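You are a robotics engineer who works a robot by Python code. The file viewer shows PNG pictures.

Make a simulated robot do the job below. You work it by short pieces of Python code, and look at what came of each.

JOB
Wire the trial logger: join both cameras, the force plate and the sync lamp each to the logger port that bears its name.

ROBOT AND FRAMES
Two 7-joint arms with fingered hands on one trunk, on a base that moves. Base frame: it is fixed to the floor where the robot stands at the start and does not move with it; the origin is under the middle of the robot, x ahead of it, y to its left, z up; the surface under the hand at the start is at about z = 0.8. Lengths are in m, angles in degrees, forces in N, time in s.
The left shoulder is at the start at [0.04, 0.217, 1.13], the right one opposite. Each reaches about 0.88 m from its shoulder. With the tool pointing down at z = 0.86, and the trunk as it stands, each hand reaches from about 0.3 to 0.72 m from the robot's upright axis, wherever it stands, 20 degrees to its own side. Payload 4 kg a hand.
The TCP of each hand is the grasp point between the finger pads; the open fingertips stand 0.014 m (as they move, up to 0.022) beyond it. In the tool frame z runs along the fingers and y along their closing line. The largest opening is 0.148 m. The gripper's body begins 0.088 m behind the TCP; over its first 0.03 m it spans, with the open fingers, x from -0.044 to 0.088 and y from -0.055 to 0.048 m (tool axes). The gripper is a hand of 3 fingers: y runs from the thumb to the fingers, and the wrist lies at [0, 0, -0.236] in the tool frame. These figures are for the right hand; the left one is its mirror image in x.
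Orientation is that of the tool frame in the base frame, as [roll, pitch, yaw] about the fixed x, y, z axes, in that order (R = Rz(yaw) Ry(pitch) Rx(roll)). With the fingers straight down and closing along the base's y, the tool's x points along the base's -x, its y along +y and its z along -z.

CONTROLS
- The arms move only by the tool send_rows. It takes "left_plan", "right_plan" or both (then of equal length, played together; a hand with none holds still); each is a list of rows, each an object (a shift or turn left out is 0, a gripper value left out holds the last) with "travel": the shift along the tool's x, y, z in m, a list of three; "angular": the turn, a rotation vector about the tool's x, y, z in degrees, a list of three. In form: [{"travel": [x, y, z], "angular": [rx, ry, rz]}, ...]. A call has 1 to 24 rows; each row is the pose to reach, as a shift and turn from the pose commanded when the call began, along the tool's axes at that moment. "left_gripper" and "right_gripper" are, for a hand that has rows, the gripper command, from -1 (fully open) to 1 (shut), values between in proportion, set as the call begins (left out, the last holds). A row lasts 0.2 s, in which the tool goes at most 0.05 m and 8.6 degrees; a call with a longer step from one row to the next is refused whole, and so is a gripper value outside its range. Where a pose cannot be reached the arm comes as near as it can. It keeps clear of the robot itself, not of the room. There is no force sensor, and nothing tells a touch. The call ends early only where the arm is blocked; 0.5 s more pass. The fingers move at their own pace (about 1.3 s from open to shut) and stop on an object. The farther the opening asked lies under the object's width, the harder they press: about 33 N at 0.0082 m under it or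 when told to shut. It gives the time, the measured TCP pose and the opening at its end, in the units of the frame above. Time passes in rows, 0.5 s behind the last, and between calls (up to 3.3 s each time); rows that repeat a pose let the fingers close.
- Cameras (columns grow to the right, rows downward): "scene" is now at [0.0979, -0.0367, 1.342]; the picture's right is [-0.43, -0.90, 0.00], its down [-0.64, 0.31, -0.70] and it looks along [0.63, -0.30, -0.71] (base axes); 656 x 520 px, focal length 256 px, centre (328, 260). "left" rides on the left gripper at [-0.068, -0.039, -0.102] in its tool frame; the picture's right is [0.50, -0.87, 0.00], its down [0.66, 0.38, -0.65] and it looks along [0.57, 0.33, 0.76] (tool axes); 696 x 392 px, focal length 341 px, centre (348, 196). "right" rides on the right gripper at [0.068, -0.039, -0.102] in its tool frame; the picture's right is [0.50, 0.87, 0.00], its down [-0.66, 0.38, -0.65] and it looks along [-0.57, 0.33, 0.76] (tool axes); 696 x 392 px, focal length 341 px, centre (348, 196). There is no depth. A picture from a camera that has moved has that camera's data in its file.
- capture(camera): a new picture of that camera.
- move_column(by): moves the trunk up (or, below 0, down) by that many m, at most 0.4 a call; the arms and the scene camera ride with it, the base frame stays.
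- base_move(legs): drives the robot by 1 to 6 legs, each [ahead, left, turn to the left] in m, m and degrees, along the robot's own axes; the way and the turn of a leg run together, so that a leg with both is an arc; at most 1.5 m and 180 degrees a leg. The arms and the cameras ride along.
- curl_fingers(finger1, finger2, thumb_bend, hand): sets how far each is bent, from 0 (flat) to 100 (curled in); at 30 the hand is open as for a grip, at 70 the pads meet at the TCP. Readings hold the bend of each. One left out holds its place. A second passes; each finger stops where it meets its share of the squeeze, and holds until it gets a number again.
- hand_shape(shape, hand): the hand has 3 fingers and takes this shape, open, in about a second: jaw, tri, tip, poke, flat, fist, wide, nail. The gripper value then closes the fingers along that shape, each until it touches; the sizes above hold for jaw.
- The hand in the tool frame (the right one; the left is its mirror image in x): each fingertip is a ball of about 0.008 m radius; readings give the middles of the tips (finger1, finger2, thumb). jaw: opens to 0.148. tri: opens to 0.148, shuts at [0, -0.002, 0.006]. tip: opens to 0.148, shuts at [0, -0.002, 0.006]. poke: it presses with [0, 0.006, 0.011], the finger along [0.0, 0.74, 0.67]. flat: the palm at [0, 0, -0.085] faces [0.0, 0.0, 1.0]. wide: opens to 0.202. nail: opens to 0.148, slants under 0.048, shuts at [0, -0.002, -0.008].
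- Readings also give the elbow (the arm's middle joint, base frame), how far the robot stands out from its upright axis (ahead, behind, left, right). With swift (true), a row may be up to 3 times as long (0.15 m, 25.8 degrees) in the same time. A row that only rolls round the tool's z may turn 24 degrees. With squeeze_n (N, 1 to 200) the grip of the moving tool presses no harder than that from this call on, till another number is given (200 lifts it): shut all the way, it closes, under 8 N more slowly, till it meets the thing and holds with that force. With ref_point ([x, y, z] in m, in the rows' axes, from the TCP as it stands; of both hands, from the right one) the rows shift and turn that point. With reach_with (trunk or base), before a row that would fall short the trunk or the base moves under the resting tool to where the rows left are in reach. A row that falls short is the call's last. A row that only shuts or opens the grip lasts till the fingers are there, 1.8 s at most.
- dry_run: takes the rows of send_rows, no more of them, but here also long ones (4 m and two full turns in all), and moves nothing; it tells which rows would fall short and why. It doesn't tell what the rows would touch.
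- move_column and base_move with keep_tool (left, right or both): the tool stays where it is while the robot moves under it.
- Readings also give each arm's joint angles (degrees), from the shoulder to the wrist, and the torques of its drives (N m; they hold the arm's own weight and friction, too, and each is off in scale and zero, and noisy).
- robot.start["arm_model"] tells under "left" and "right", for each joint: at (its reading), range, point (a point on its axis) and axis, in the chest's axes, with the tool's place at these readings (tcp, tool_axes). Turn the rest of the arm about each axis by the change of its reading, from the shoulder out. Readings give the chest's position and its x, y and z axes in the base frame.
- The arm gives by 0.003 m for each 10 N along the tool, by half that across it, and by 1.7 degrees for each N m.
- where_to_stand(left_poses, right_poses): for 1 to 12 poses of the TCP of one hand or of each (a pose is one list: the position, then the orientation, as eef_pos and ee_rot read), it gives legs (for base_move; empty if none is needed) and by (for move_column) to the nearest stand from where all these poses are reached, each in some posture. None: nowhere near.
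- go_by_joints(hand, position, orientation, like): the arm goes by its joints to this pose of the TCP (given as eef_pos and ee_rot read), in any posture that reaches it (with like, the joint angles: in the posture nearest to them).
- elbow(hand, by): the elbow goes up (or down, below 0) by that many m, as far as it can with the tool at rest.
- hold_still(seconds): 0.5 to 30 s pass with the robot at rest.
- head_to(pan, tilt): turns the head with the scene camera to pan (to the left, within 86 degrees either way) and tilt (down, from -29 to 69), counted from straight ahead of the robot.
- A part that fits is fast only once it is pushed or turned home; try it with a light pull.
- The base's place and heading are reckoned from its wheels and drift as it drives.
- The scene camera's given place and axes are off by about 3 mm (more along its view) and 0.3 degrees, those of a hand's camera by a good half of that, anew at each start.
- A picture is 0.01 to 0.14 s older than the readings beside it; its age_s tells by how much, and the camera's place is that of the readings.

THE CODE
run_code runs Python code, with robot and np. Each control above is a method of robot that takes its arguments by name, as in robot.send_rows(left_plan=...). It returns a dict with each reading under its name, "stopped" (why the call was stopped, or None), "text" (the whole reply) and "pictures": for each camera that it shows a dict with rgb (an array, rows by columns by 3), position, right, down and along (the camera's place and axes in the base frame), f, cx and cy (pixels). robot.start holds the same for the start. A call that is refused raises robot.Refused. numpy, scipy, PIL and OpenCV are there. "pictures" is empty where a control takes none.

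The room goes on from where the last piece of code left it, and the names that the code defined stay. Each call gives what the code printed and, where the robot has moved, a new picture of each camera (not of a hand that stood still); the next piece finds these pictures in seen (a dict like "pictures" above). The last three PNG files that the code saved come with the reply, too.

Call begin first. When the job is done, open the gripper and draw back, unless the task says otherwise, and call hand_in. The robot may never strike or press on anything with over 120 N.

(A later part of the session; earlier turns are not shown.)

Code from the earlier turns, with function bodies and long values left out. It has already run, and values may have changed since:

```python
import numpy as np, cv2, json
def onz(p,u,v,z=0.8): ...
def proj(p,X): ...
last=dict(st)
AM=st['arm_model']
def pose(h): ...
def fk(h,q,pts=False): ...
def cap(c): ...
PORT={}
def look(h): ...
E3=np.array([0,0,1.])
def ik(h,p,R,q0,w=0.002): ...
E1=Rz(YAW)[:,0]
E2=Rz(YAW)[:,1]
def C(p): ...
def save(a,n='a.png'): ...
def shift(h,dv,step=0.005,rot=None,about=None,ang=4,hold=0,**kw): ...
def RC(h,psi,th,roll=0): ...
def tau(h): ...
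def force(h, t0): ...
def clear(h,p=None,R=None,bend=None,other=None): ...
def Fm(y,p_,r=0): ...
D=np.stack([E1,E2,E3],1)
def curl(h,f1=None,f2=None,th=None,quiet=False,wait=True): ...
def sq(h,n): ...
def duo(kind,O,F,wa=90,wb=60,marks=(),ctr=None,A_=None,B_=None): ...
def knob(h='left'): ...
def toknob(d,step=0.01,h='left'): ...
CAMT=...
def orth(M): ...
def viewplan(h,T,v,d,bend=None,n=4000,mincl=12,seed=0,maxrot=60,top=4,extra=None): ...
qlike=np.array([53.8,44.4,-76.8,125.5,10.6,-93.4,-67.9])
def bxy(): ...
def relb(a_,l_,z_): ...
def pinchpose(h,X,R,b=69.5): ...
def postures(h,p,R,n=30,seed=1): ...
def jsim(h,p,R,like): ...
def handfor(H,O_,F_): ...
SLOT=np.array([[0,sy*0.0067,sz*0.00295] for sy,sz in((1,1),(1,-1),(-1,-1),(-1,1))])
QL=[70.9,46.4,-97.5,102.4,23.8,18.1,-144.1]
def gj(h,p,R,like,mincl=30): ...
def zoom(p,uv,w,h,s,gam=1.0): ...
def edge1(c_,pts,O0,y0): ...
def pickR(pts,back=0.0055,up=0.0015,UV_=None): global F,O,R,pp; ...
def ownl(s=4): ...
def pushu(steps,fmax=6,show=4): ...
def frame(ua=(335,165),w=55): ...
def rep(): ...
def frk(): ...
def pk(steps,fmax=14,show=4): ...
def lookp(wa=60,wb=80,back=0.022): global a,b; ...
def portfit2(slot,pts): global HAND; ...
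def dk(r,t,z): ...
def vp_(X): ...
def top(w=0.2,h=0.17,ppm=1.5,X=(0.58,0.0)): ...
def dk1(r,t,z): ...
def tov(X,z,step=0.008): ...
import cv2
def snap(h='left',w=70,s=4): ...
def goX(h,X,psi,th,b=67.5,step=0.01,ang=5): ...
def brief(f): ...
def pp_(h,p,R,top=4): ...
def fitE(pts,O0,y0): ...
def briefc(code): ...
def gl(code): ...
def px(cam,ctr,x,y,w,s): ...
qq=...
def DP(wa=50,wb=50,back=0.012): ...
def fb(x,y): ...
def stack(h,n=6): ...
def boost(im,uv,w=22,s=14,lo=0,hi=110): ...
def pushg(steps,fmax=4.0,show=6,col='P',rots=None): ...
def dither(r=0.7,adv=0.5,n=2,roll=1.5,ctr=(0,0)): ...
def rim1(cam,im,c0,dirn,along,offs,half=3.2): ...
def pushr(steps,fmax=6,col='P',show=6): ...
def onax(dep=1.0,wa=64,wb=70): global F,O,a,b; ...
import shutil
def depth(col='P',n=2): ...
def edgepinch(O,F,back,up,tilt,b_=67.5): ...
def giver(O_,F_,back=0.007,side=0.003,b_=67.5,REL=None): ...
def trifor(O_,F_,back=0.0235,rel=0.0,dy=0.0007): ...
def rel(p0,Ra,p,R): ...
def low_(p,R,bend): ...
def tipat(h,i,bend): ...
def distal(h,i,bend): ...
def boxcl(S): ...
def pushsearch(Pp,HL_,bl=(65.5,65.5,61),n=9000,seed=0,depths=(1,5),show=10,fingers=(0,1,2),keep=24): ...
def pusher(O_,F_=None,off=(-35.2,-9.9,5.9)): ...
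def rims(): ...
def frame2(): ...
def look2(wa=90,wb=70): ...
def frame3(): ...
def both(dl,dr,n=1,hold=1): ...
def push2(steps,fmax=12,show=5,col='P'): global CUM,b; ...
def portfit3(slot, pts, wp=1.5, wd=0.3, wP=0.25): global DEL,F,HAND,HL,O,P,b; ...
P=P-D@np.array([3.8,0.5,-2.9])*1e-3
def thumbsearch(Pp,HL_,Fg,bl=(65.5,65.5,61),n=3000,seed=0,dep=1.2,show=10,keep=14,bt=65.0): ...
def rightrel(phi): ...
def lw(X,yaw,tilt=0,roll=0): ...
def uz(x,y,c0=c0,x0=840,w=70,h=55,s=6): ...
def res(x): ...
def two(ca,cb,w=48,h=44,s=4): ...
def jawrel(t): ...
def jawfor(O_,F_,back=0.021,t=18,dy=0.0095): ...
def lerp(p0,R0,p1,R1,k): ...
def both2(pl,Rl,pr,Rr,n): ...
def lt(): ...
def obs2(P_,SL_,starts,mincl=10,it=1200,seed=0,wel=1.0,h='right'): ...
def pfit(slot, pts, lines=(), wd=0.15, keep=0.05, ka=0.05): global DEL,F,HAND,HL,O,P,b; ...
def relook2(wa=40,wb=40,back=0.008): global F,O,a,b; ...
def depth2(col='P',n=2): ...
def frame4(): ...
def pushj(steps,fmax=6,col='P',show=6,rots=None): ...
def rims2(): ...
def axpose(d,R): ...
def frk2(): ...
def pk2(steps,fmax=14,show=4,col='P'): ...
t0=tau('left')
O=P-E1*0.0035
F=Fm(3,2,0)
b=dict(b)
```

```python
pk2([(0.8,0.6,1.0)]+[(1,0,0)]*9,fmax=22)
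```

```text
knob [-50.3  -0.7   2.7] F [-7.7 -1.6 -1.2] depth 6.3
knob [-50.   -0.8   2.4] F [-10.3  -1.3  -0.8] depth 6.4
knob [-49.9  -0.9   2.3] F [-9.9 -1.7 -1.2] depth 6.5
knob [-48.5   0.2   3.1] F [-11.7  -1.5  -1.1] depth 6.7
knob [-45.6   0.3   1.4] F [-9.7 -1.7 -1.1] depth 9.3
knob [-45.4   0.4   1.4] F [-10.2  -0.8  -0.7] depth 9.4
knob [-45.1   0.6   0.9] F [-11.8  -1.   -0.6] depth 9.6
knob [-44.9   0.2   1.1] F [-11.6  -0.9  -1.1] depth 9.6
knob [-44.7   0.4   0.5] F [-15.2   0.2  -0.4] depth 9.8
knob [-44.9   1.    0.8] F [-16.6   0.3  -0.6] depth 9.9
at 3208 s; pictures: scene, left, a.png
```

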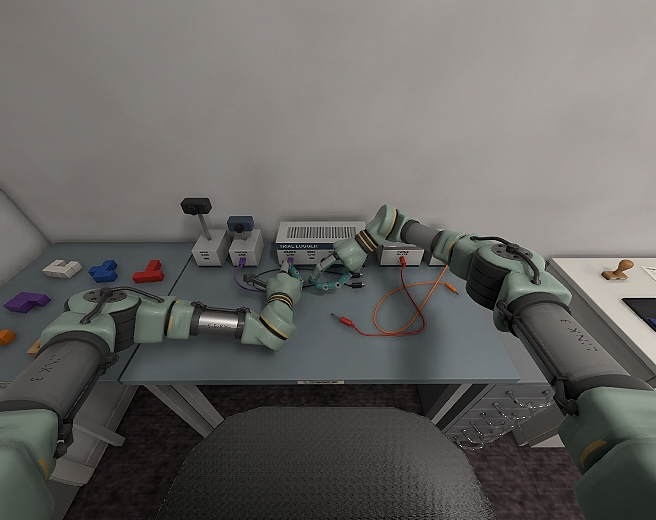

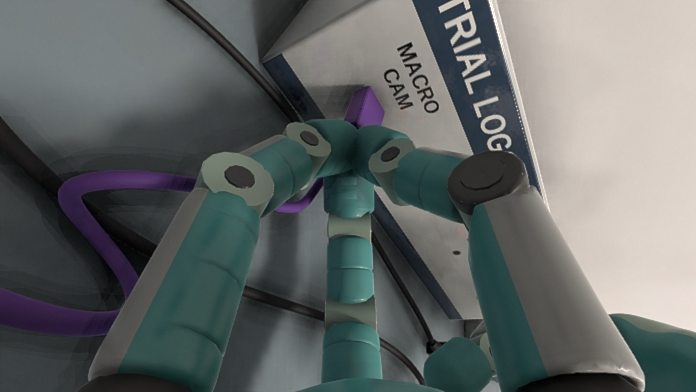

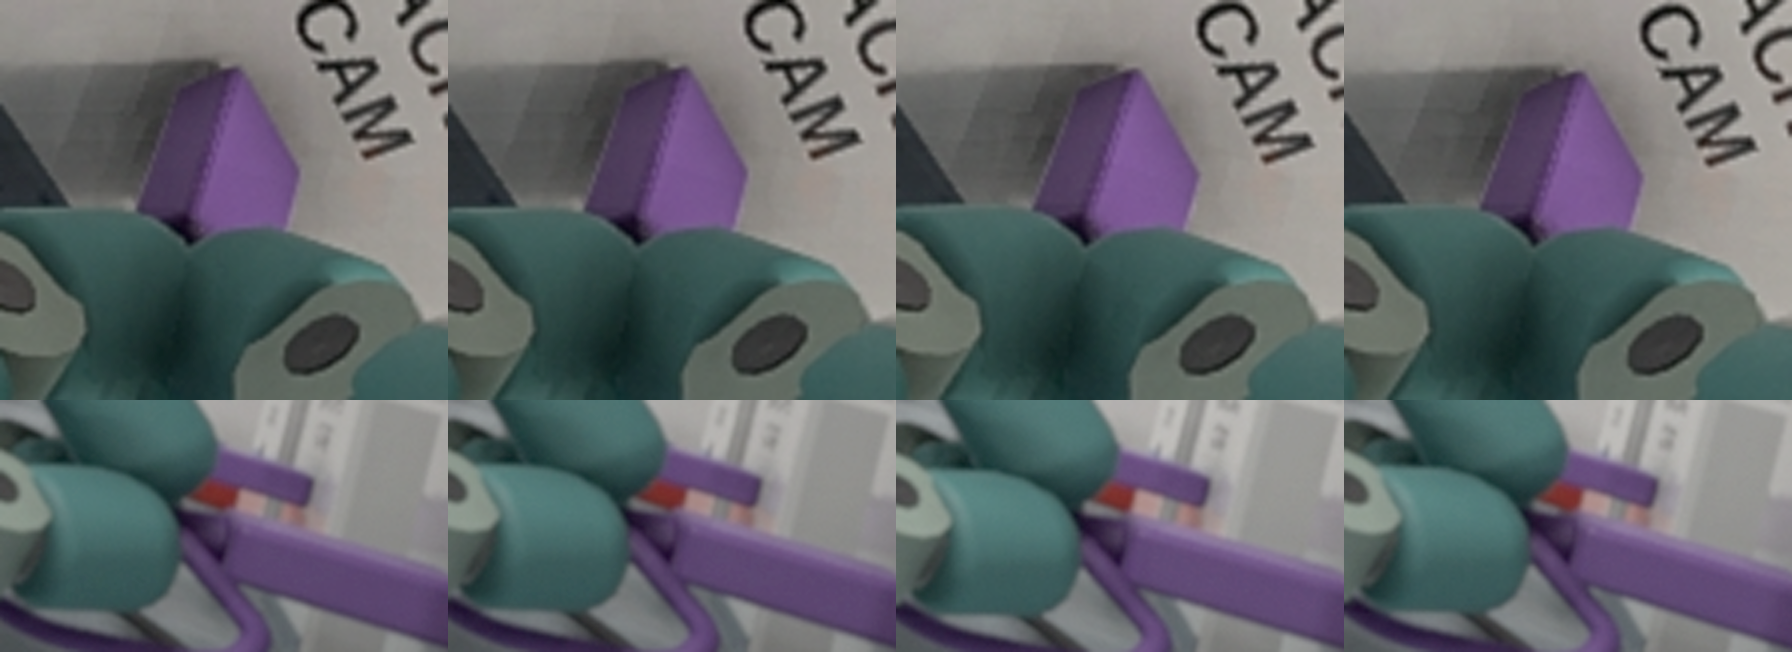

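```python
pk2([(1,0,0)]*2,fmax=22)
shift('left',D@np.array([-14,0,0])*1e-3,step=0.003)
shift('left',D@np.array([-25,0,25])*1e-3,step=0.006)
print(depth2())
r_=dict(b);r_['rgb']=np.mean([cap('right')['rgb'].astype(np.float32) for _ in range(3)],0).astype(np.uint8)
l_=C(look('left'))
save(np.hstack([zoom(r_,proj(r_,P-E1*0.018),70,50,7,gam=0.7)[::-1,::-1],zoom(l_,proj(l_,P-E1*0.012),50,50,7)]),'a.png')
```

```text
knob [-43.8   0.6   0.4] F [-17.3   1.1  -0.6] depth 10.0
knob [-45.3   0.9   0.2] F [-19.5   1.5  -0.3] depth 10.1
8.8
at 3214 s; pictures: scene, left, a.png
```

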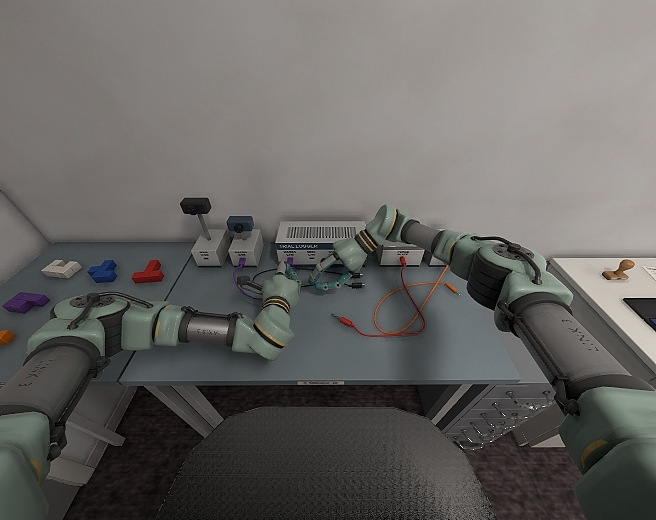

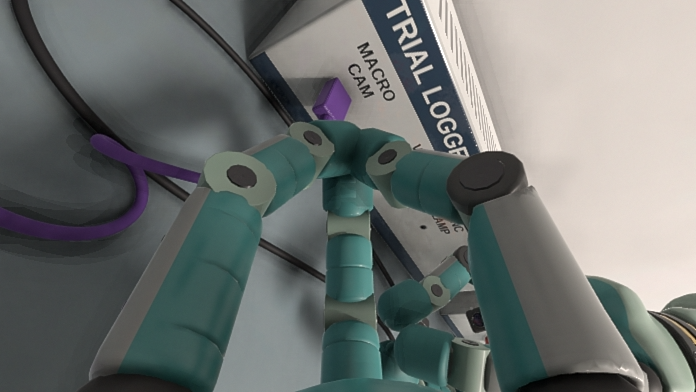

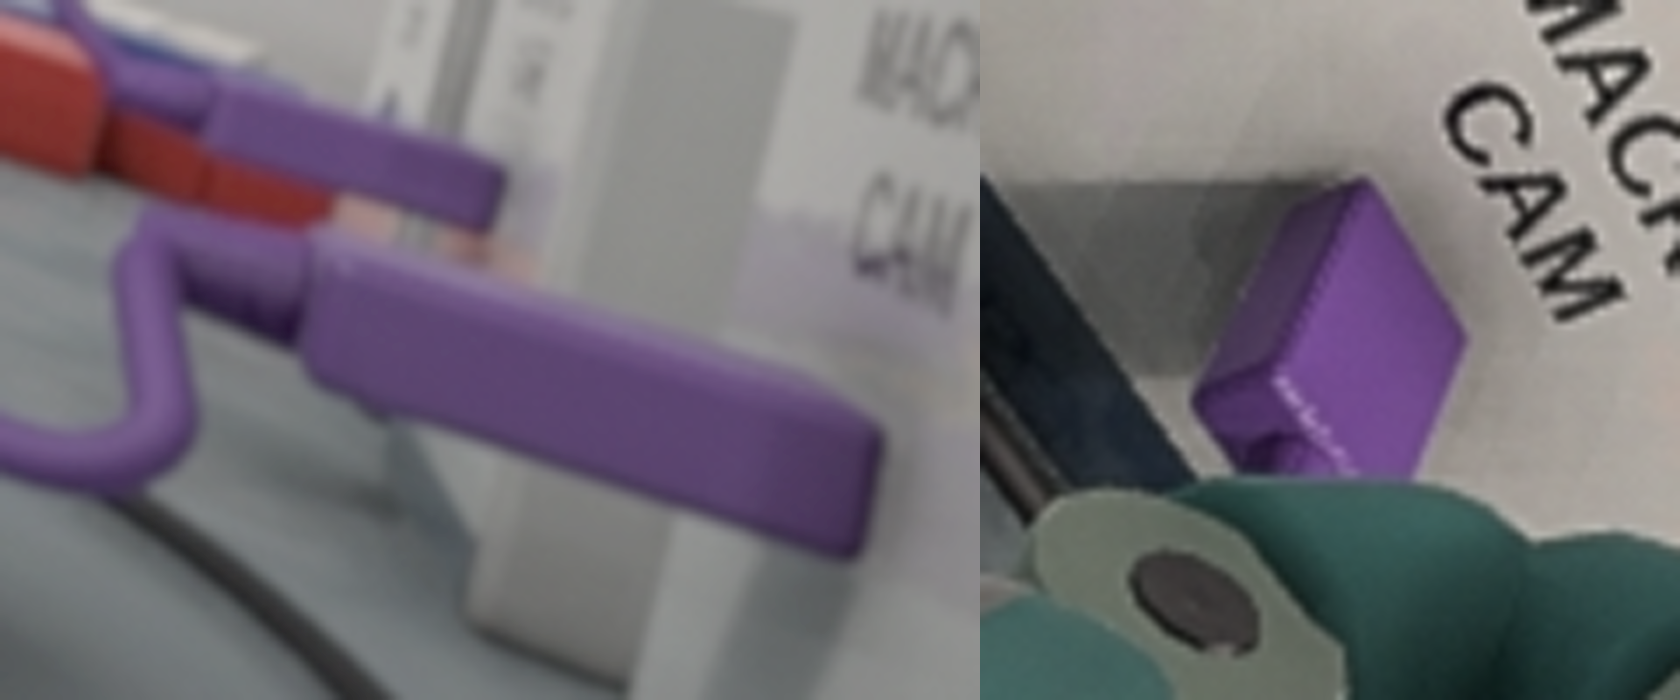

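```python
print(last['left_elbow'],last['right_elbow'])
shift('left',-E1*0.03+E3*0.03,step=0.015)
shift('right',E3*0.05-E2*0.04-E1*0.02,step=0.02)
print(clear('left'),clear('right'))
shift('left',E3*0.06,step=0.02)
shift('right',E3*0.06-E2*0.03,step=0.02)
print(clear('left'),clear('right'),pose('left')[0],pose('right')[0])
s=cap('scene');save(cv2.resize(s['rgb'],None,fx=2.5,fy=2.5,interpolation=cv2.INTER_CUBIC),'s.png')
print(s['position'],s['along'])
```

```text
[0.3765, 0.1781, 1.0011] [0.3684, -0.4836, 1.0593]
{'desk': 74, 'L1': 98, 'other': 65} {'desk': 85, 'L1': 39, 'other': 65}
{'desk': 132, 'L1': 111, 'other': 95} {'desk': 144, 'L1': 77, 'other': 95} [ 0.5908 -0.1085  0.9567] [ 0.5585 -0.2591  0.9691]
[ 0.1154 -0.1768  1.3578] [ 0.7379 -0.0672 -0.6716]
at 3220 s; pictures: scene, right, left, s.png
```

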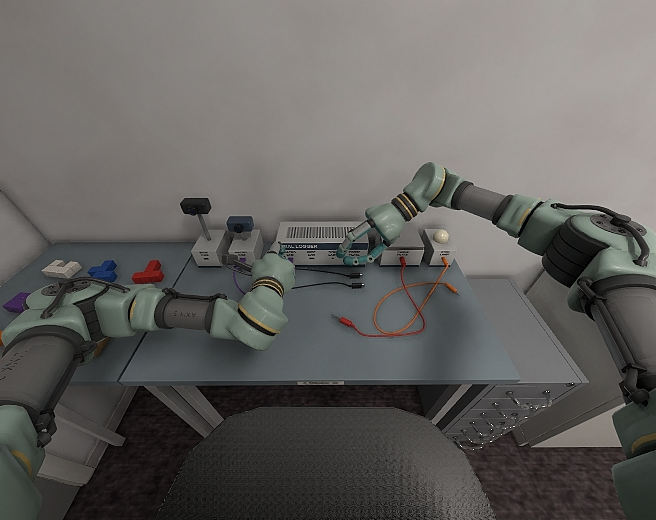

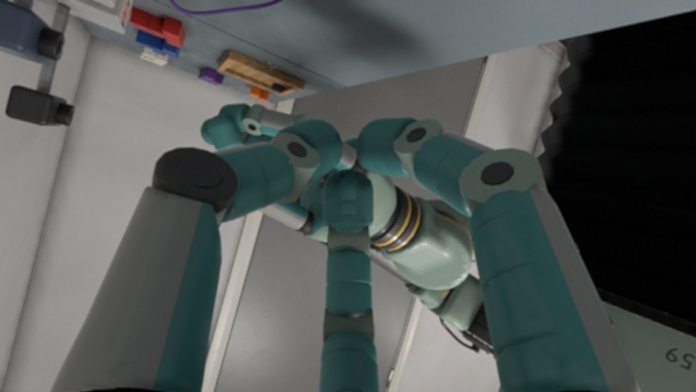

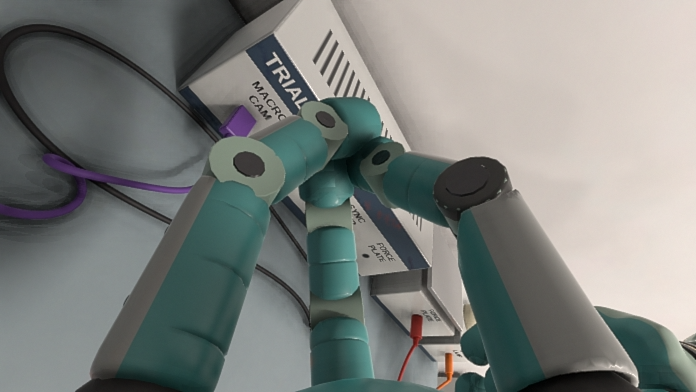

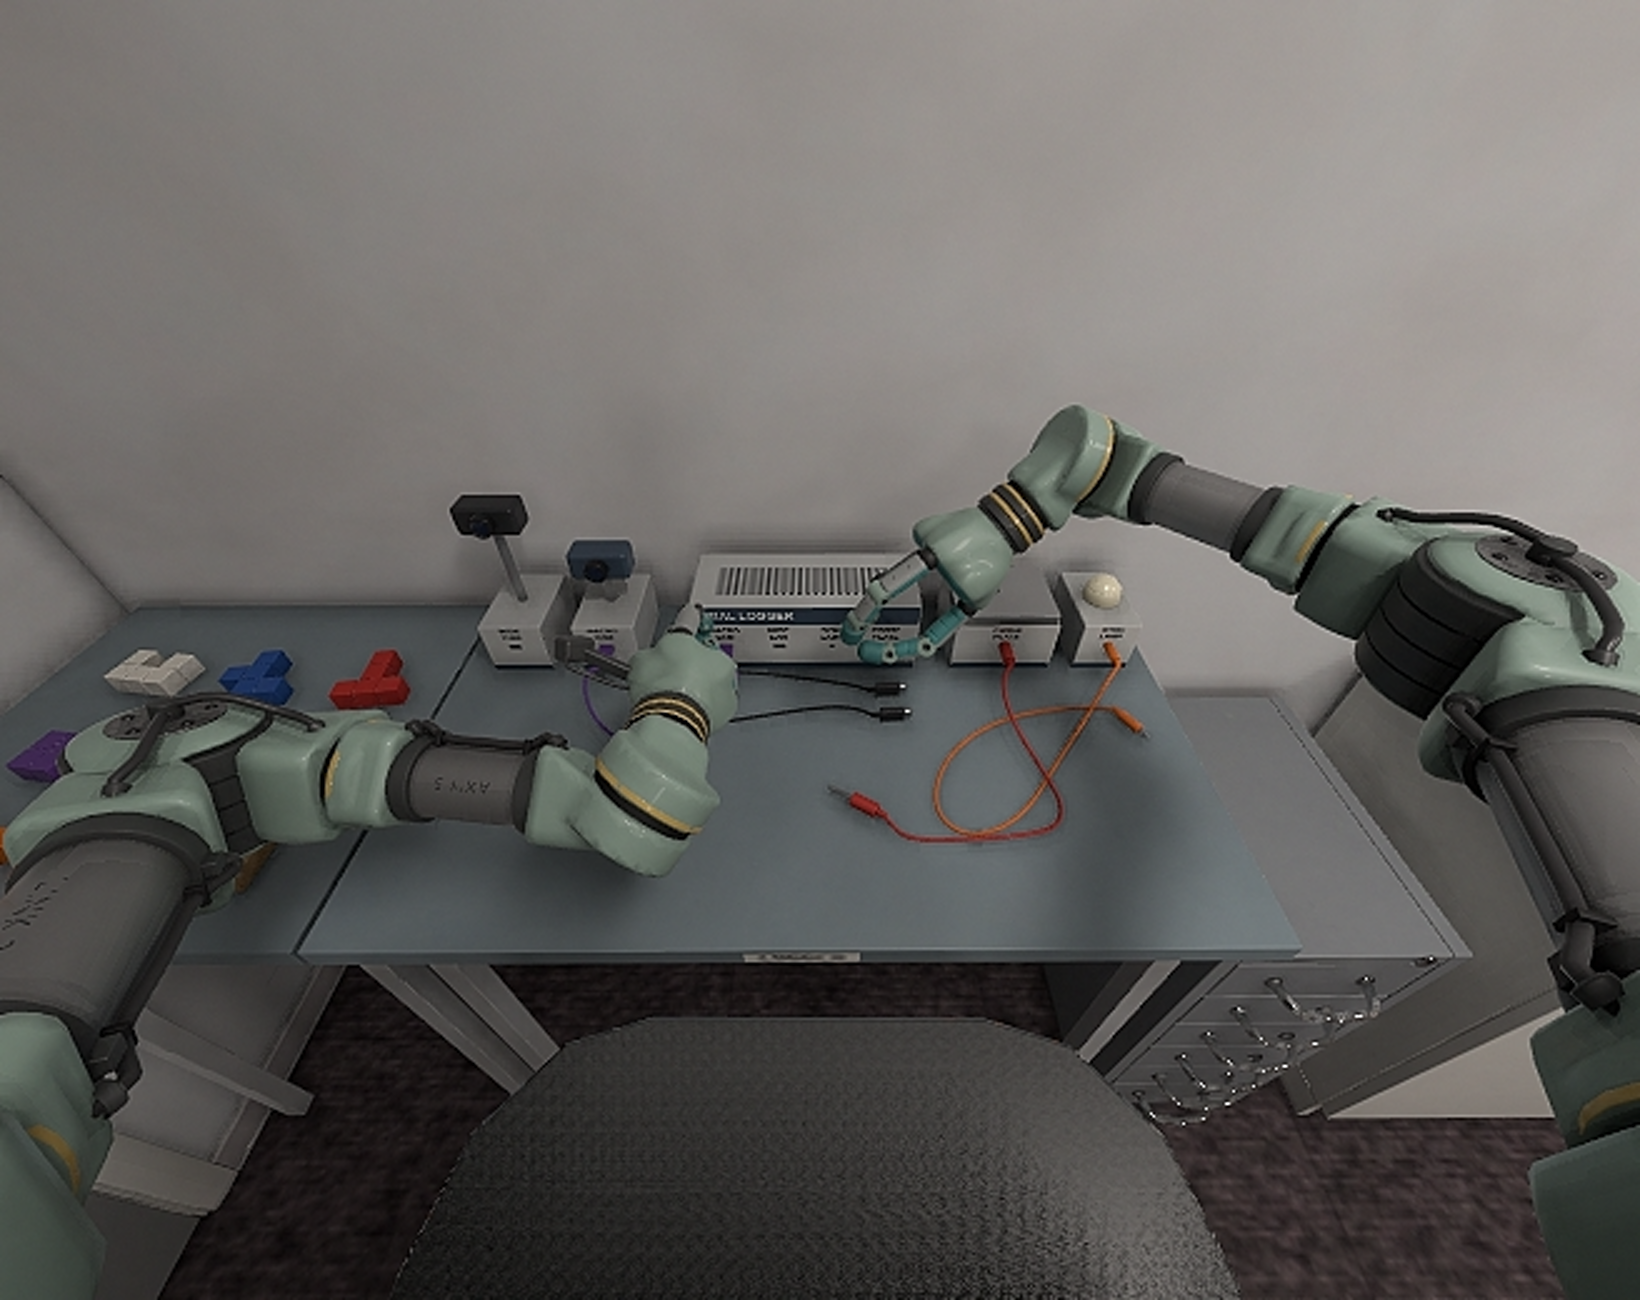

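```python
shift('left',E3*0.10+E2*0.04-E1*0.03,step=0.025)
print(clear('left'),last['left_joint angles'],last['left_elbow'])
curl('left',45,45,45)
l=C(look('left'));save(cv2.resize(l['rgb'],None,fx=2.5,fy=2.5,interpolation=cv2.INTER_CUBIC),'l.png')
s=cap('scene');save(zoom(s,(300,285),130,70,6,gam=0.7),'s.png')
```

```text
{'desk': 233, 'MChead': 175, 'other': 146} [77.5, 40.1, -81.9, 141.4, 50.7, -127.3, -49.6] [0.3787, 0.2319, 1.0804]
bend [45.0, 45.0, 45.0] tips [[-46.8, 27.5, 5.9], [46.8, 26.9, 5.8], [-0.3, -53.6, 6.5]]
at 3227 s; pictures: scene, left, l.png, s.png
```

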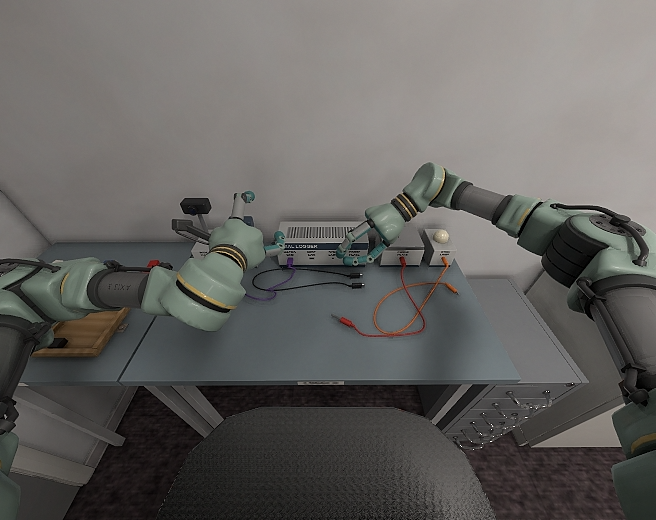

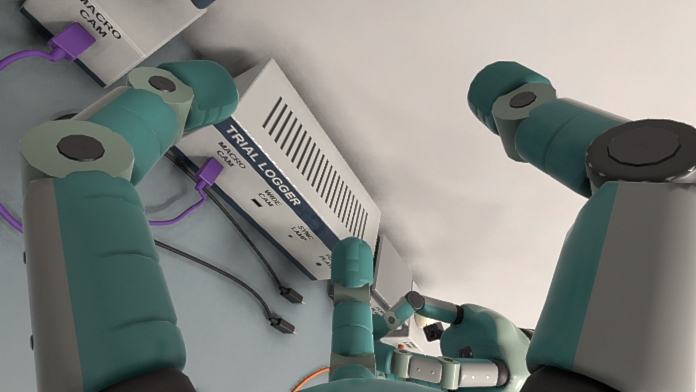

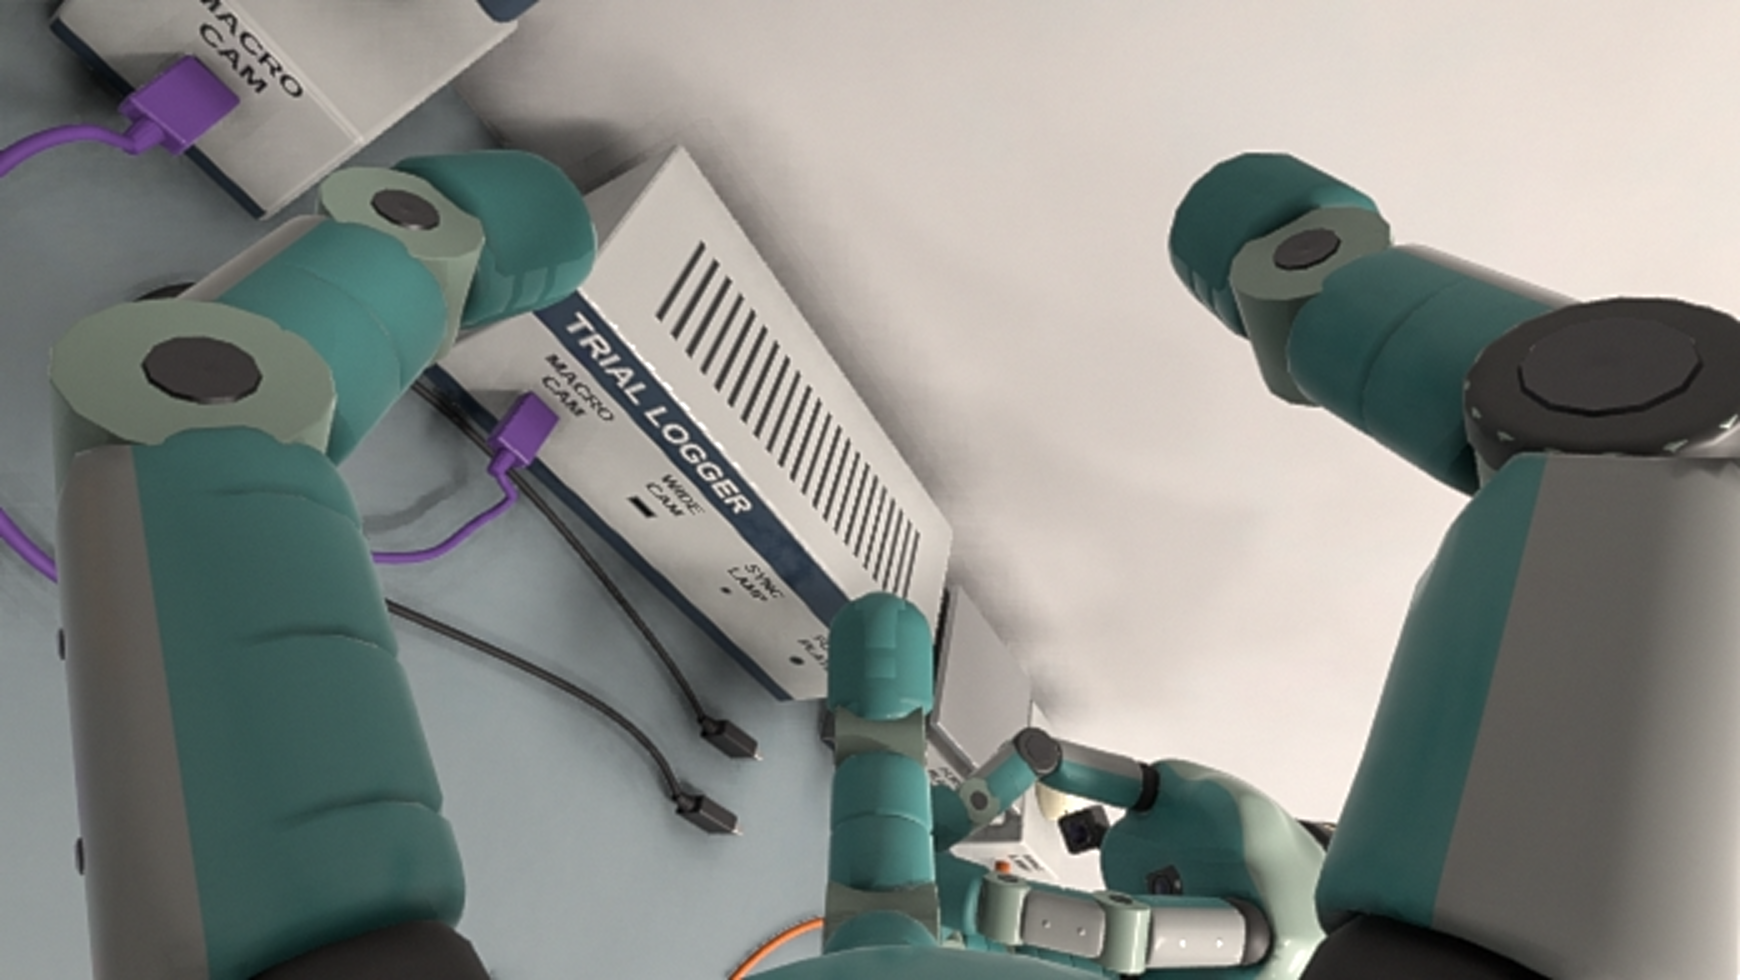

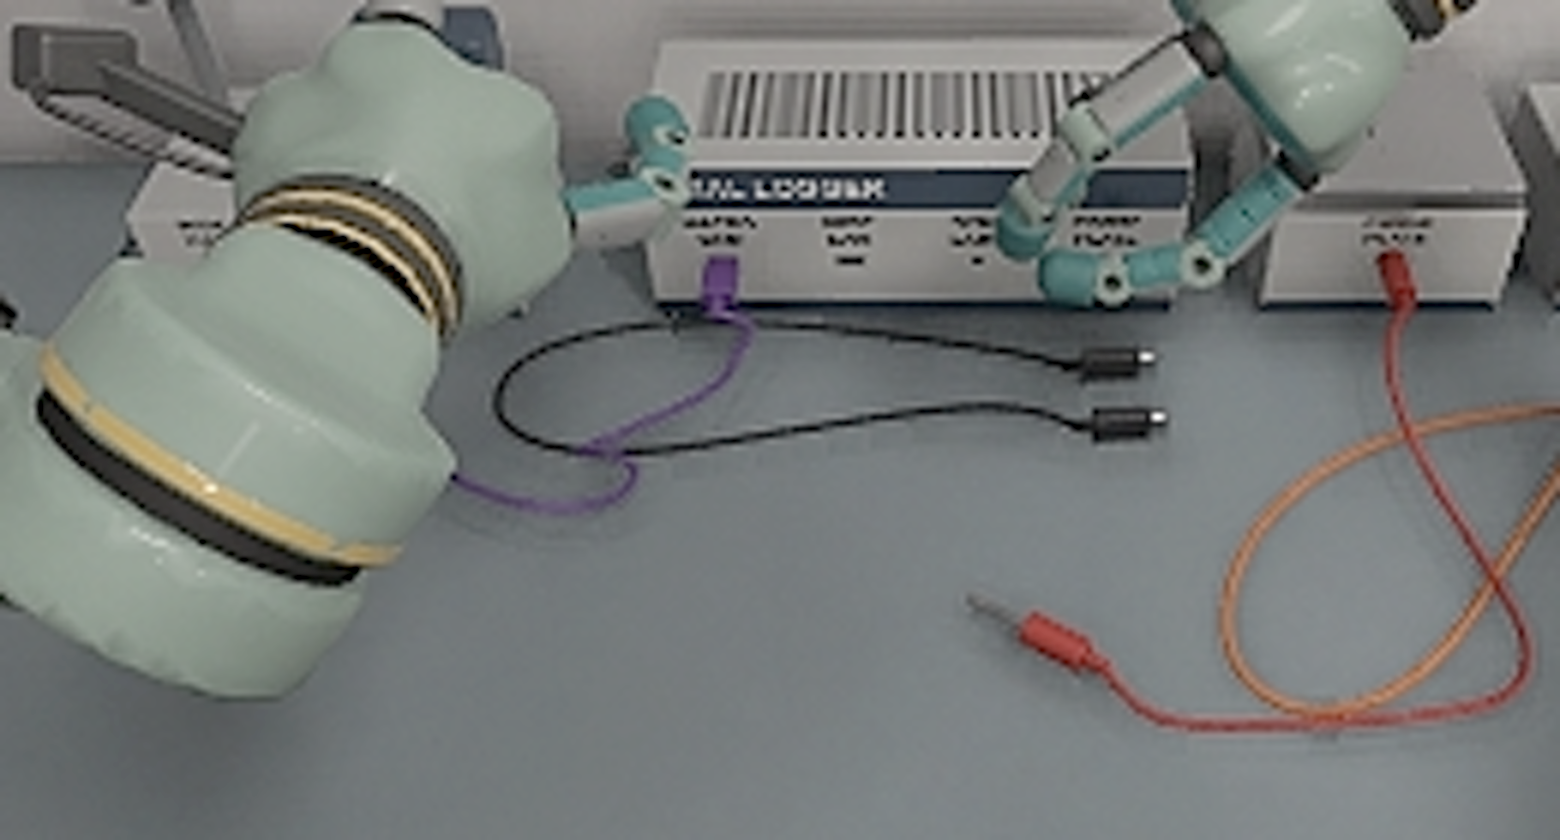

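```python
B1t=onz(l,760/2.5,757/2.5,0.809);B1r=onz(l,712/2.5,729/2.5,0.809);B2t=onz(l,742/2.5,832/2.5,0.809);B2r=onz(l,686/2.5,805/2.5,0.809)
print(B1t,B1r,B2t,B2r)
for t_,r_ in((B1t,B1r),(B2t,B2r)):
    d_=(t_-r_)@D;print(np.degrees(np.arctan2(d_[1],d_[0])),np.linalg.norm(d_),(t_-PORT['L4'])@D)
sc=lambda x,y:onz(s,300-130+x/6,285-70+y/6,0.809)
for t_,r_ in((sc(1155,358),sc(1083,363)),(sc(1167,418),sc(1093,425))):
    d_=(t_-r_)@D;print(t_,np.degrees(np.arctan2(d_[1],d_[0])),np.linalg.norm(d_),(t_-PORT['L4'])@D)
O=B1t+E2*0.0095;F=Fm(-90,0,90)
for th_ in (48,55,62):
  for yw in (-90,-85,-80):
    Rp=RC('right',yw+180,th_);pp0=pinchpose('right',O-F[:,0]*0.0075+E3*0.0025,Rp,67.5)
    print(th_,yw,clear('right',pp0,Rp,(64,64,20)),clear('right',pp0-Rp[:,2]*0.022+E3*0.004,Rp,(62,62,20)))
print(last['right_joint angles'],bxy())
```

```text
[ 0.6406 -0.3353  0.809 ] [ 0.6388 -0.2942  0.809 ] [ 0.6003 -0.335   0.809 ] [ 0.5986 -0.2909  0.809 ]
-82.44135217684197 0.04108406798825962 [-0.0399 -0.0256 -0.0317]
-82.58156654786112 0.044059440341416144 [-0.0801 -0.0289 -0.0317]
[ 0.6438 -0.3285  0.809 ] -84.60129038040937 0.03636240092515433 [-0.0373 -0.0186 -0.0317]
[ 0.6035 -0.3266  0.809 ] -82.94236053028057 0.036125885887235844 [-0.0777 -0.0203 -0.0317]
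48 -90 {'desk': -4, 'L1': -5, 'other': 198} {'desk': 14, 'FP': -6, 'other': 198}
48 -85 {'desk': -4, 'L1': -9, 'other': 196} {'desk': 14, 'FP': -10, 'other': 196}
48 -80 {'desk': -4, 'FP': -15, 'other': 194} {'desk': 14, 'FP': -10, 'other': 195}
55 -90 {'desk': -4, 'L1': -4, 'other': 201} {'desk': 11, 'FP': -8, 'other': 204}
55 -85 {'desk': -4, 'FP': -12, 'other': 199} {'desk': 11, 'FP': -10, 'other': 203}
55 -80 {'desk': -4, 'FP': -20, 'other': 197} {'desk': 11, 'FP': -16, 'other': 202}
62 -90 {'desk': -4, 'FP': -4, 'other': 205} {'desk': 9, 'FP': -8, 'other': 211}
62 -85 {'desk': -4, 'FP': -13, 'other': 203} {'desk': 9, 'FP': -14, 'other': 211}
62 -80 {'desk': -4, 'FP': -22, 'other': 202} {'desk': 9, 'FP': -24, 'other': 210}
[88.2, 29.0, -91.9, 67.2, -62.9, 84.9, -4.7] [ 0.0031 -0.1656  0.    ]
at 3227 s; pictures: none, as the robot has not moved
```

```python
O=(B1t+sc(1155,358))/2+E2*0.0095;F=Fm(-84,0,90);print(O)
for th_ in (42,48,55):
  for yw in (-95,-100,-105,-110,-115):
    Rp=RC('right',yw+180,th_);pp0=pinchpose('right',O-F[:,0]*0.0075+E3*0.0025,Rp,67.5)
    print(th_,yw,clear('right',pp0,Rp,(64.3,64.3,20)),clear('right',pp0-Rp[:,2]*0.022+E3*0.004,Rp,(64,64,20)))
```

```text
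[ 0.643  -0.3224  0.809 ]
42 -95 {'desk': -3, 'L1': -3, 'other': 199} {'desk': 17, 'L1': 2, 'other': 195}
42 -100 {'desk': -3, 'L1': 1, 'other': 203} {'desk': 17, 'L1': 6, 'other': 198}
42 -105 {'desk': -3, 'L1': 4, 'other': 206} {'desk': 17, 'FP': 10, 'other': 201}
42 -110 {'desk': -3, 'L1': 5, 'other': 210} {'desk': 17, 'L1': 11, 'other': 204}
42 -115 {'desk': -3, 'L1': 0, 'other': 215} {'desk': 17, 'L1': 6, 'other': 207}
48 -95 {'desk': -3, 'L1': -3, 'other': 199} {'desk': 15, 'FP': 0, 'other': 198}
48 -100 {'desk': -3, 'L1': 1, 'other': 202} {'desk': 15, 'FP': 5, 'other': 200}
48 -105 {'desk': -3, 'L1': 4, 'other': 205} {'desk': 15, 'FP': 9, 'other': 202}
48 -110 {'desk': -3, 'L1': 7, 'other': 209} {'desk': 15, 'FP': 14, 'other': 205}
48 -115 {'desk': -3, 'L1': 3, 'other': 213} {'desk': 15, 'L1': 12, 'other': 208}
55 -95 {'desk': -4, 'L1': -2, 'other': 201} {'desk': 13, 'FP': 0, 'other': 203}
55 -100 {'desk': -4, 'L1': 1, 'other': 203} {'desk': 13, 'FP': 3, 'other': 204}
55 -105 {'desk': -4, 'L1': 4, 'other': 206} {'desk': 13, 'FP': 9, 'other': 206}
55 -110 {'desk': -4, 'L1': 7, 'other': 209} {'desk': 13, 'FP': 15, 'other': 208}
55 -115 {'desk': -4, 'L1': 7, 'other': 212} {'desk': 13, 'L1': 18, 'other': 210}
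at 3227 s; pictures: none, as the robot has not moved
```

```python
O=(B2t+sc(1167,418))/2+E2*0.0095;F=Fm(-83,0,90);print(O)
for yw in (-83,-88):
    Rp=RC('right',yw+180,48);pp0=pinchpose('right',O-F[:,0]*0.0075+E3*0.0025,Rp,67.5)
    print(yw,clear('right',pp0,Rp,(64.3,64.3,20)),clear('right',pp0-Rp[:,2]*0.022+E3*0.004,Rp,(62,62,20)))
    for like in ([80,33,-85,97,-93,53,-40],last['right_joint angles']):
        q_,e_,m_=ik('right',pp0,Rp,np.array(like,float));print(np.round(q_),round(e_,4),round(m_))
    jsim('right',pp0+E3*0.07,Rp,[80,33,-85,97,-93,53,-40])
# lead length from the scene picture
pts=[(1083,363),(1000,348),(900,335),(760,322),(640,326),(560,342),(510,370),(497,400),(520,432),(580,450),(640,452),(760,435),(880,415),(980,405),(1040,412),(1093,425)]
W=np.array([onz(s,300-130+x/6,285-70+y/6,0.803) for x,y in pts]);print(np.round(W,3).tolist(),np.linalg.norm(np.diff(W,axis=0),axis=1).sum())
```

```text
[ 0.6027 -0.3213  0.809 ]
-83 {'desk': -3, 'L1': 8, 'other': 181} {'desk': 14, 'FP': 25, 'other': 181}
[  70.   25.  -78.   48.  -82.   86. -112.] 0.0001 46
[  70.   25.  -78.   48.  -82.   86. -112.] 0.0001 46
target q [  76.   28.  -78.   55.  -82.   88. -105.] 0.0 min clear {'desk': 70, 'L1': 27, 'other': 113} elbow z 1.068
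-88 {'desk': -3, 'L1': 12, 'other': 182} {'desk': 14, 'FP': 28, 'other': 182}
[  69.   28.  -76.   55.  -82.   79. -102.] 0.0 51
[  69.   28.  -76.   55.  -82.   79. -102.] 0.0 51
target q [ 75.  31. -77.  62. -82.  81. -95.] 0.0 min clear {'desk': 70, 'L1': 32, 'other': 113} elbow z 1.063
[[0.649, -0.293, 0.803], [0.664, -0.253, 0.803], [0.678, -0.203, 0.803], [0.694, -0.132, 0.803], [0.697, -0.07, 0.803], [0.688, -0.03, 0.803], [0.671, -0.007, 0.803], [0.65, -0.003, 0.803], [0.628, -0.017, 0.803], [0.614, -0.046, 0.803], [0.61, -0.075, 0.803], [0.616, -0.132, 0.803], [0.623, -0.19, 0.803], [0.626, -0.239, 0.803], [0.618, -0.267, 0.803], [0.608, -0.292, 0.803]] 0.6291503839018472
at 3227 s; pictures: none, as the robot has not moved
```

```python
DEL=np.array([0,0.004,0.])
Rp=RC('right',-85+180,48);pp0=pinchpose('right',O-DEL-F[:,0]*0.0075+E3*0.0025,Rp,67.5)
shift('right',E3*0.02-E1*0.03,step=0.02)
if gj('right',pp0+E3*0.08,Rp,[76,28,-78,55,-82,88,-105],mincl=25):
    sq('right',12);curl('right',62,62,20)
print(clear('right'))
Oh2=relb(0.55,0.03,0.88);Fq=Fm(-74,-3,-86)
pl,Rl=jawfor(Oh2,Fq,0.023,18,0.012)
c_,M_=CAMT['left'];M_=orth(M_)
for bk,up in((0.0,0),(0.06,0.03),(0.03,0.04)):
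    p_=pl-Rl[:,2]*bk+E3*up;x_=(Rl@M_).T@(O-p_-Rl@c_);print(np.round(p_,3),np.array([348,196])+341*x_[:2]/x_[2],x_[2],clear('left',p_,Rl,(45,45,45)),np.round(ik('left',p_,Rl,np.array(last['left_joint angles']))[0]))
for q_,m_,e_ in postures('left',pl,Rl): print(np.round(q_),round(m_),np.round(e_,2))
```

```text
target q [  77.   30.  -78.   58.  -82.   86. -101.] 0.0 min clear {'desk': 80, 'L1': 31, 'other': 111} elbow z 1.072
right [ 0.6029 -0.3173  0.8998] [77.9, 30.7, -79.1, 60.2, -80.4, 85.6, -99.6] [0.3312, -0.5759, 1.0732] None
bend [62.0, 62.0, 33.0] tips [[20.0, 11.4, 5.6], [-19.9, 11.4, 7.3], [0.3, -88.1, 3.4]]
{'desk': 75, 'L1': 27, 'other': 144}
[ 0.551 -0.155  0.87 ] [228.6727  -9.3913] 0.22949627395332092 {'desk': 23, 'L1': 52, 'other': 94} [  46.   31.  -51.   67.  -63.   80. -119.]
[ 0.558 -0.096  0.904] [222.827   -1.4951] 0.28723737265805255 {'desk': 58, 'MChead': 58, 'other': 139} [  47.   37.  -47.   67.  -65.   88. -119.]
[ 0.554 -0.126  0.912] [203.4781  14.1906] 0.26853780713864217 {'desk': 66, 'MChead': 61, 'other': 112} [  47.   35.  -47.   71.  -65.   82. -114.]
[  78.   33. -120.   67. -136.  -73.   66.] 27 [0.39 0.2  1.05]
[  36.   19.  -18.   67.  142. -101.  127.] 22 [0.31 0.13 0.87]
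[  44.   30.  -45.   67.  -69.   83. -117.] 53 [0.32 0.19 0.92]
[ 87.  -8. 146.  67.  46. 152. 140.] 1 [ 0.42 -0.02  1.1 ]
[  88.   -8.  147.   67.  -10. -150.   85.] 0 [ 0.43 -0.02  1.1 ]
at 3234 s; pictures: scene, right
```

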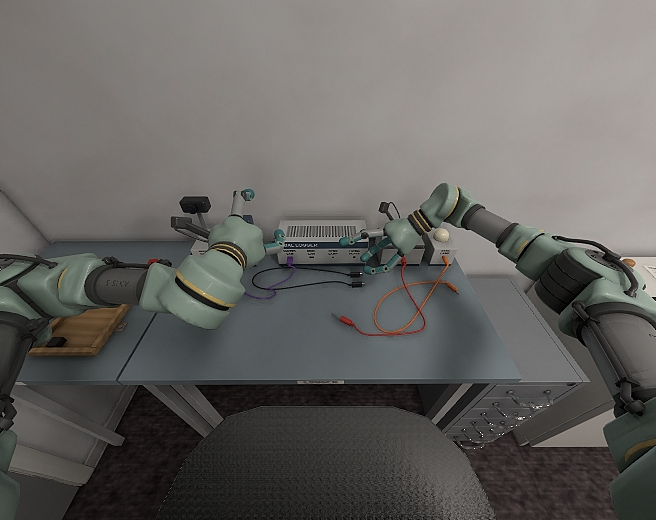

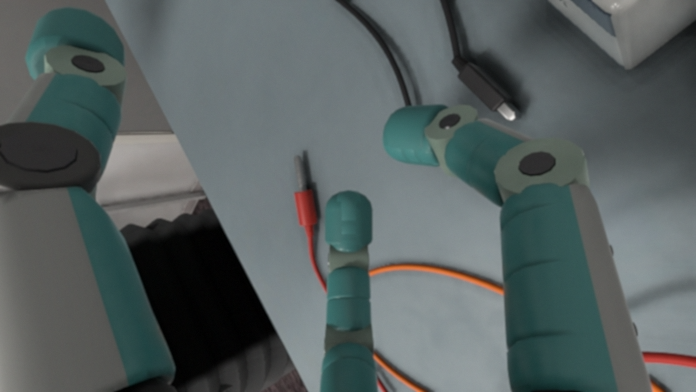

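```python
print(np.round(AM['left']['range']).tolist())
HLn=(Rl.T@(Oh2-pl),Rl.T@Fq)
seq=[(-70,-4,-88),(-58,-4,-75),(-45,-3,-55),(-30,-2,-35),(-15,-1,-15),(0,0,0)]
Xe=PORT['L1']-E1*0.0545+E3*0.015
for q0_ in ([46,31,-51,67,-63,80,-119],[78,33,-120,67,-136,-73,66],[36,19,-18,67,142,-101,127],[46,31,-51,67,117,-80,61]):
    q_=ik('left',pl,Rl,np.array(q0_,float))[0];print('start',np.round(q_))
    prev=(pl,Rl)
    for i_,y_ in enumerate(seq):
        X_=Oh2+(Xe-Oh2)*(i_/5);p_,R_=handfor(HLn,X_,Fm(*y_))
        for k in range(1,6):
            q_,e_,m_=ik('left',*lerp(*prev,p_,R_,k/5),q_)
        prev=(p_,R_);print('  ',y_,np.round(q_),round(e_,3),round(m_))
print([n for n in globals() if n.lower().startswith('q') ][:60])
```

```text
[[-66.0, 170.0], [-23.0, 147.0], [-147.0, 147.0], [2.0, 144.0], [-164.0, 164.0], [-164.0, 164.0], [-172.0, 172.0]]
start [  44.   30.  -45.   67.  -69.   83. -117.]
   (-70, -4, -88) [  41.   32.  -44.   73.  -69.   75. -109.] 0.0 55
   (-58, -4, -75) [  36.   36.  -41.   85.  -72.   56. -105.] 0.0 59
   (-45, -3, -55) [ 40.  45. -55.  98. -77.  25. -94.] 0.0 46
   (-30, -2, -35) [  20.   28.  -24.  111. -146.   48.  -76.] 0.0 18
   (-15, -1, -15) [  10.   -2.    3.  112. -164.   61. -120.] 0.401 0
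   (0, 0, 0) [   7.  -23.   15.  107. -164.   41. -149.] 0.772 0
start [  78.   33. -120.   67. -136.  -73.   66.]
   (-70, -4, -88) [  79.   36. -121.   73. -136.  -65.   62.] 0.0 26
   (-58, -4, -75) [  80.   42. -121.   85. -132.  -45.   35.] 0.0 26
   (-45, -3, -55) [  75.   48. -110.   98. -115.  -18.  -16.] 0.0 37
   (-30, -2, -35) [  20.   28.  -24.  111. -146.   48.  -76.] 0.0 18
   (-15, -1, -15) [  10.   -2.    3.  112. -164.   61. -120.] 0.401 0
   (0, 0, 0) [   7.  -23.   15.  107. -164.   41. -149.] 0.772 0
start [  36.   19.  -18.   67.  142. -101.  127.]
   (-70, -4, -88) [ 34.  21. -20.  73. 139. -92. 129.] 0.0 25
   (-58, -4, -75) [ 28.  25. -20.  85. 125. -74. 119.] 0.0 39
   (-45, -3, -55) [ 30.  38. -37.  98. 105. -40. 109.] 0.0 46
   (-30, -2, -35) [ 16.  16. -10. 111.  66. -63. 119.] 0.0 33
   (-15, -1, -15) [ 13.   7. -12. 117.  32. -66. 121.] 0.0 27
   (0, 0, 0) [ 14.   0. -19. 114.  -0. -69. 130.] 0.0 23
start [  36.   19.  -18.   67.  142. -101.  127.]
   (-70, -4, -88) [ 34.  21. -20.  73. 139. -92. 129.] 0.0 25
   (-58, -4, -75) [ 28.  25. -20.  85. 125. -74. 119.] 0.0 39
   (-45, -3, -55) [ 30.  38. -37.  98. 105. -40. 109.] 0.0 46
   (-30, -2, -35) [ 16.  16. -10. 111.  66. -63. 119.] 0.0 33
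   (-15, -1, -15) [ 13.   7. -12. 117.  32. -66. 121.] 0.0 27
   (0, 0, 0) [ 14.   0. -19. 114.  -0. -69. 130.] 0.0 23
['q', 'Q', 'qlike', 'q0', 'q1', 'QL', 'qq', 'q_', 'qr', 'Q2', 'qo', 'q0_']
at 3234 s; pictures: none, as the robot has not moved
```

```python
print(QL,qlike,qq)
p_,R_=handfor(HLn,Xe,Fm(0,0,0))
for q_,m_,e_ in postures('left',p_,R_,n=60): print(np.round(q_),round(m_),np.round(e_,2))
print()
for q0_ in ([60,20,-70,120,40,-110,-140],[40,10,-50,120,20,-90,-170],[60,20,-70,120,40,-110,40],[60,20,-70,120,40,-110,140]):
    q_=ik('left',p_,R_,np.array(q0_,float))[0];print('end',np.round(q_));prev=(p_,R_)
    for i_,y_ in list(enumerate([(-74,-3,-86)]+seq))[::-1][1:]:
        X_=Oh2+(Xe-Oh2)*(max(i_-1,0)/5);p2,R2_=handfor(HLn,X_,Fm(*y_))
        for k in range(1,6):
            q_,e_,m_=ik('left',*lerp(*prev,p2,R2_,k/5),q_)
        prev=(p2,R2_);print('  ',y_,np.round(q_),round(e_,3),round(m_),np.round(fk('left',q_,True)[2][3],2))
print(np.round(R_.T@D,2), np.round(Rl.T@D,2))
```

```text
[70.9, 46.4, -97.5, 102.4, 23.8, 18.1, -144.1] [ 53.8  44.4 -76.8 125.5  10.6 -93.4 -67.9] [ 10.9086 -21.925    6.484  103.0584  13.3209 -36.6972 163.8864]
[ 16.   6. -25. 114.  -0. -72. 139.] 29 [0.19 0.06 0.79]
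[  71.   31. -106.  114.   22. -102. -133.] 30 [0.39 0.18 1.02]
[ 34.  26. -56. 114. 135.  87. -52.] 29 [0.28 0.16 0.86]

end [  71.   31. -106.  114.   22. -102. -133.]
   (-15, -1, -15) [  72.   42. -108.  117.    2.  -69. -134.] 0.0 27 [0.36 0.24 1.04]
   (-30, -2, -35) [  71.   49. -104.  111.  -22.  -31. -120.] 0.0 33 [0.33 0.28 1.04]
   (-45, -3, -55) [ 40.  45. -55.  98. -77.  25. -94.] 0.0 46 [0.28 0.27 0.94]
   (-58, -4, -75) [  36.   36.  -41.   85.  -72.   56. -105.] 0.0 59 [0.28 0.22 0.9 ]
   (-70, -4, -88) [  41.   32.  -44.   73.  -69.   75. -109.] 0.0 55 [0.31 0.2  0.91]
   (-74, -3, -86) [  44.   30.  -45.   67.  -69.   83. -117.] 0.0 53 [0.32 0.19 0.92]
end [  71.   31. -106.  114.   22. -102. -133.]
   (-15, -1, -15) [  72.   42. -108.  117.    2.  -69. -134.] 0.0 27 [0.36 0.24 1.04]
   (-30, -2, -35) [  71.   49. -104.  111.  -22.  -31. -120.] 0.0 33 [0.33 0.28 1.04]
   (-45, -3, -55) [ 40.  45. -55.  98. -77.  25. -94.] 0.0 46 [0.28 0.27 0.94]
   (-58, -4, -75) [  36.   36.  -41.   85.  -72.   56. -105.] 0.0 59 [0.28 0.22 0.9 ]
   (-70, -4, -88) [  41.   32.  -44.   73.  -69.   75. -109.] 0.0 55 [0.31 0.2  0.91]
   (-74, -3, -86) [  44.   30.  -45.   67.  -69.   83. -117.] 0.0 53 [0.32 0.19 0.92]
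end [ 14.   0. -19. 114.  -0. -69. 130.]
   (-15, -1, -15) [ 13.   7. -12. 117.  32. -66. 121.] 0.0 27 [0.18 0.07 0.79]
   (-30, -2, -35) [ 16.  16. -10. 111.  66. -63. 119.] 0.0 33 [0.2  0.13 0.81]
   (-45, -3, -55) [ 30.  38. -37.  98. 105. -40. 109.] 0.0 46 [0.25 0.24 0.89]
   (-58, -4, -75) [ 28.  25. -20.  85. 125. -74. 119.] 0.0 39 [0.26 0.17 0.86]
   (-70, -4, -88) [ 34.  21. -20.  73. 139. -92. 129.] 0.0 25 [0.29 0.15 0.86]
   (-74, -3, -86) [  36.   19.  -18.   67.  142. -101.  127.] 0.0 22 [0.31 0.13 0.87]
end [ 14.   0. -19. 114.  -0. -69. 130.]
   (-15, -1, -15) [ 13.   7. -12. 117.  32. -66. 121.] 0.0 27 [0.18 0.07 0.79]
   (-30, -2, -35) [ 16.  16. -10. 111.  66. -63. 119.] 0.0 33 [0.2  0.13 0.81]
   (-45, -3, -55) [ 30.  38. -37.  98. 105. -40. 109.] 0.0 46 [0.25 0.24 0.89]
   (-58, -4, -75) [ 28.  25. -20.  85. 125. -74. 119.] 0.0 39 [0.26 0.17 0.86]
   (-70, -4, -88) [ 34.  21. -20.  73. 139. -92. 129.] 0.0 25 [0.29 0.15 0.86]
   (-74, -3, -86) [  36.   19.  -18.   67.  142. -101.  127.] 0.0 22 [0.31 0.13 0.87]
[[-0.31  0.   -0.95]
 [-0.    1.   -0.  ]
 [ 0.95 -0.   -0.31]] [[-1.    0.04 -0.05]
 [ 0.05  0.07 -1.  ]
 [-0.03 -1.   -0.07]]
at 3234 s; pictures: none, as the robot has not moved
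```

```python
p_=pl-Rl[:,2]*0.03+E3*0.09
if gj('left',p_,Rl,[62,38,-78,75,-40,78,-140],mincl=40):
    curl('left',45,45,45)
    VP=viewplan('left',O,E2*0.8+E3*0.55-E1*0.15,0.2,bend=(45,45,45),n=3000,mincl=30,maxrot=40)
```

```text
target q [  50.   37.  -45.   77.  -65.   80. -105.] 0.0 min clear {'desk': 116, 'MChead': 75, 'other': 80, 'WChead': 127, 'L1': 83} elbow z 0.956
left [ 0.5539 -0.1246  0.963 ] [49.3, 37.3, -44.8, 77.7, -65.2, 80.2, -105.2] [0.3271, 0.2281, 0.9587] None
bend [45.0, 45.0, 45.0] tips [[-46.8, 27.5, 5.9], [46.8, 26.9, 5.8], [-0.3, -53.6, 6.5]]
at 3241 s; pictures: scene, right, left
```

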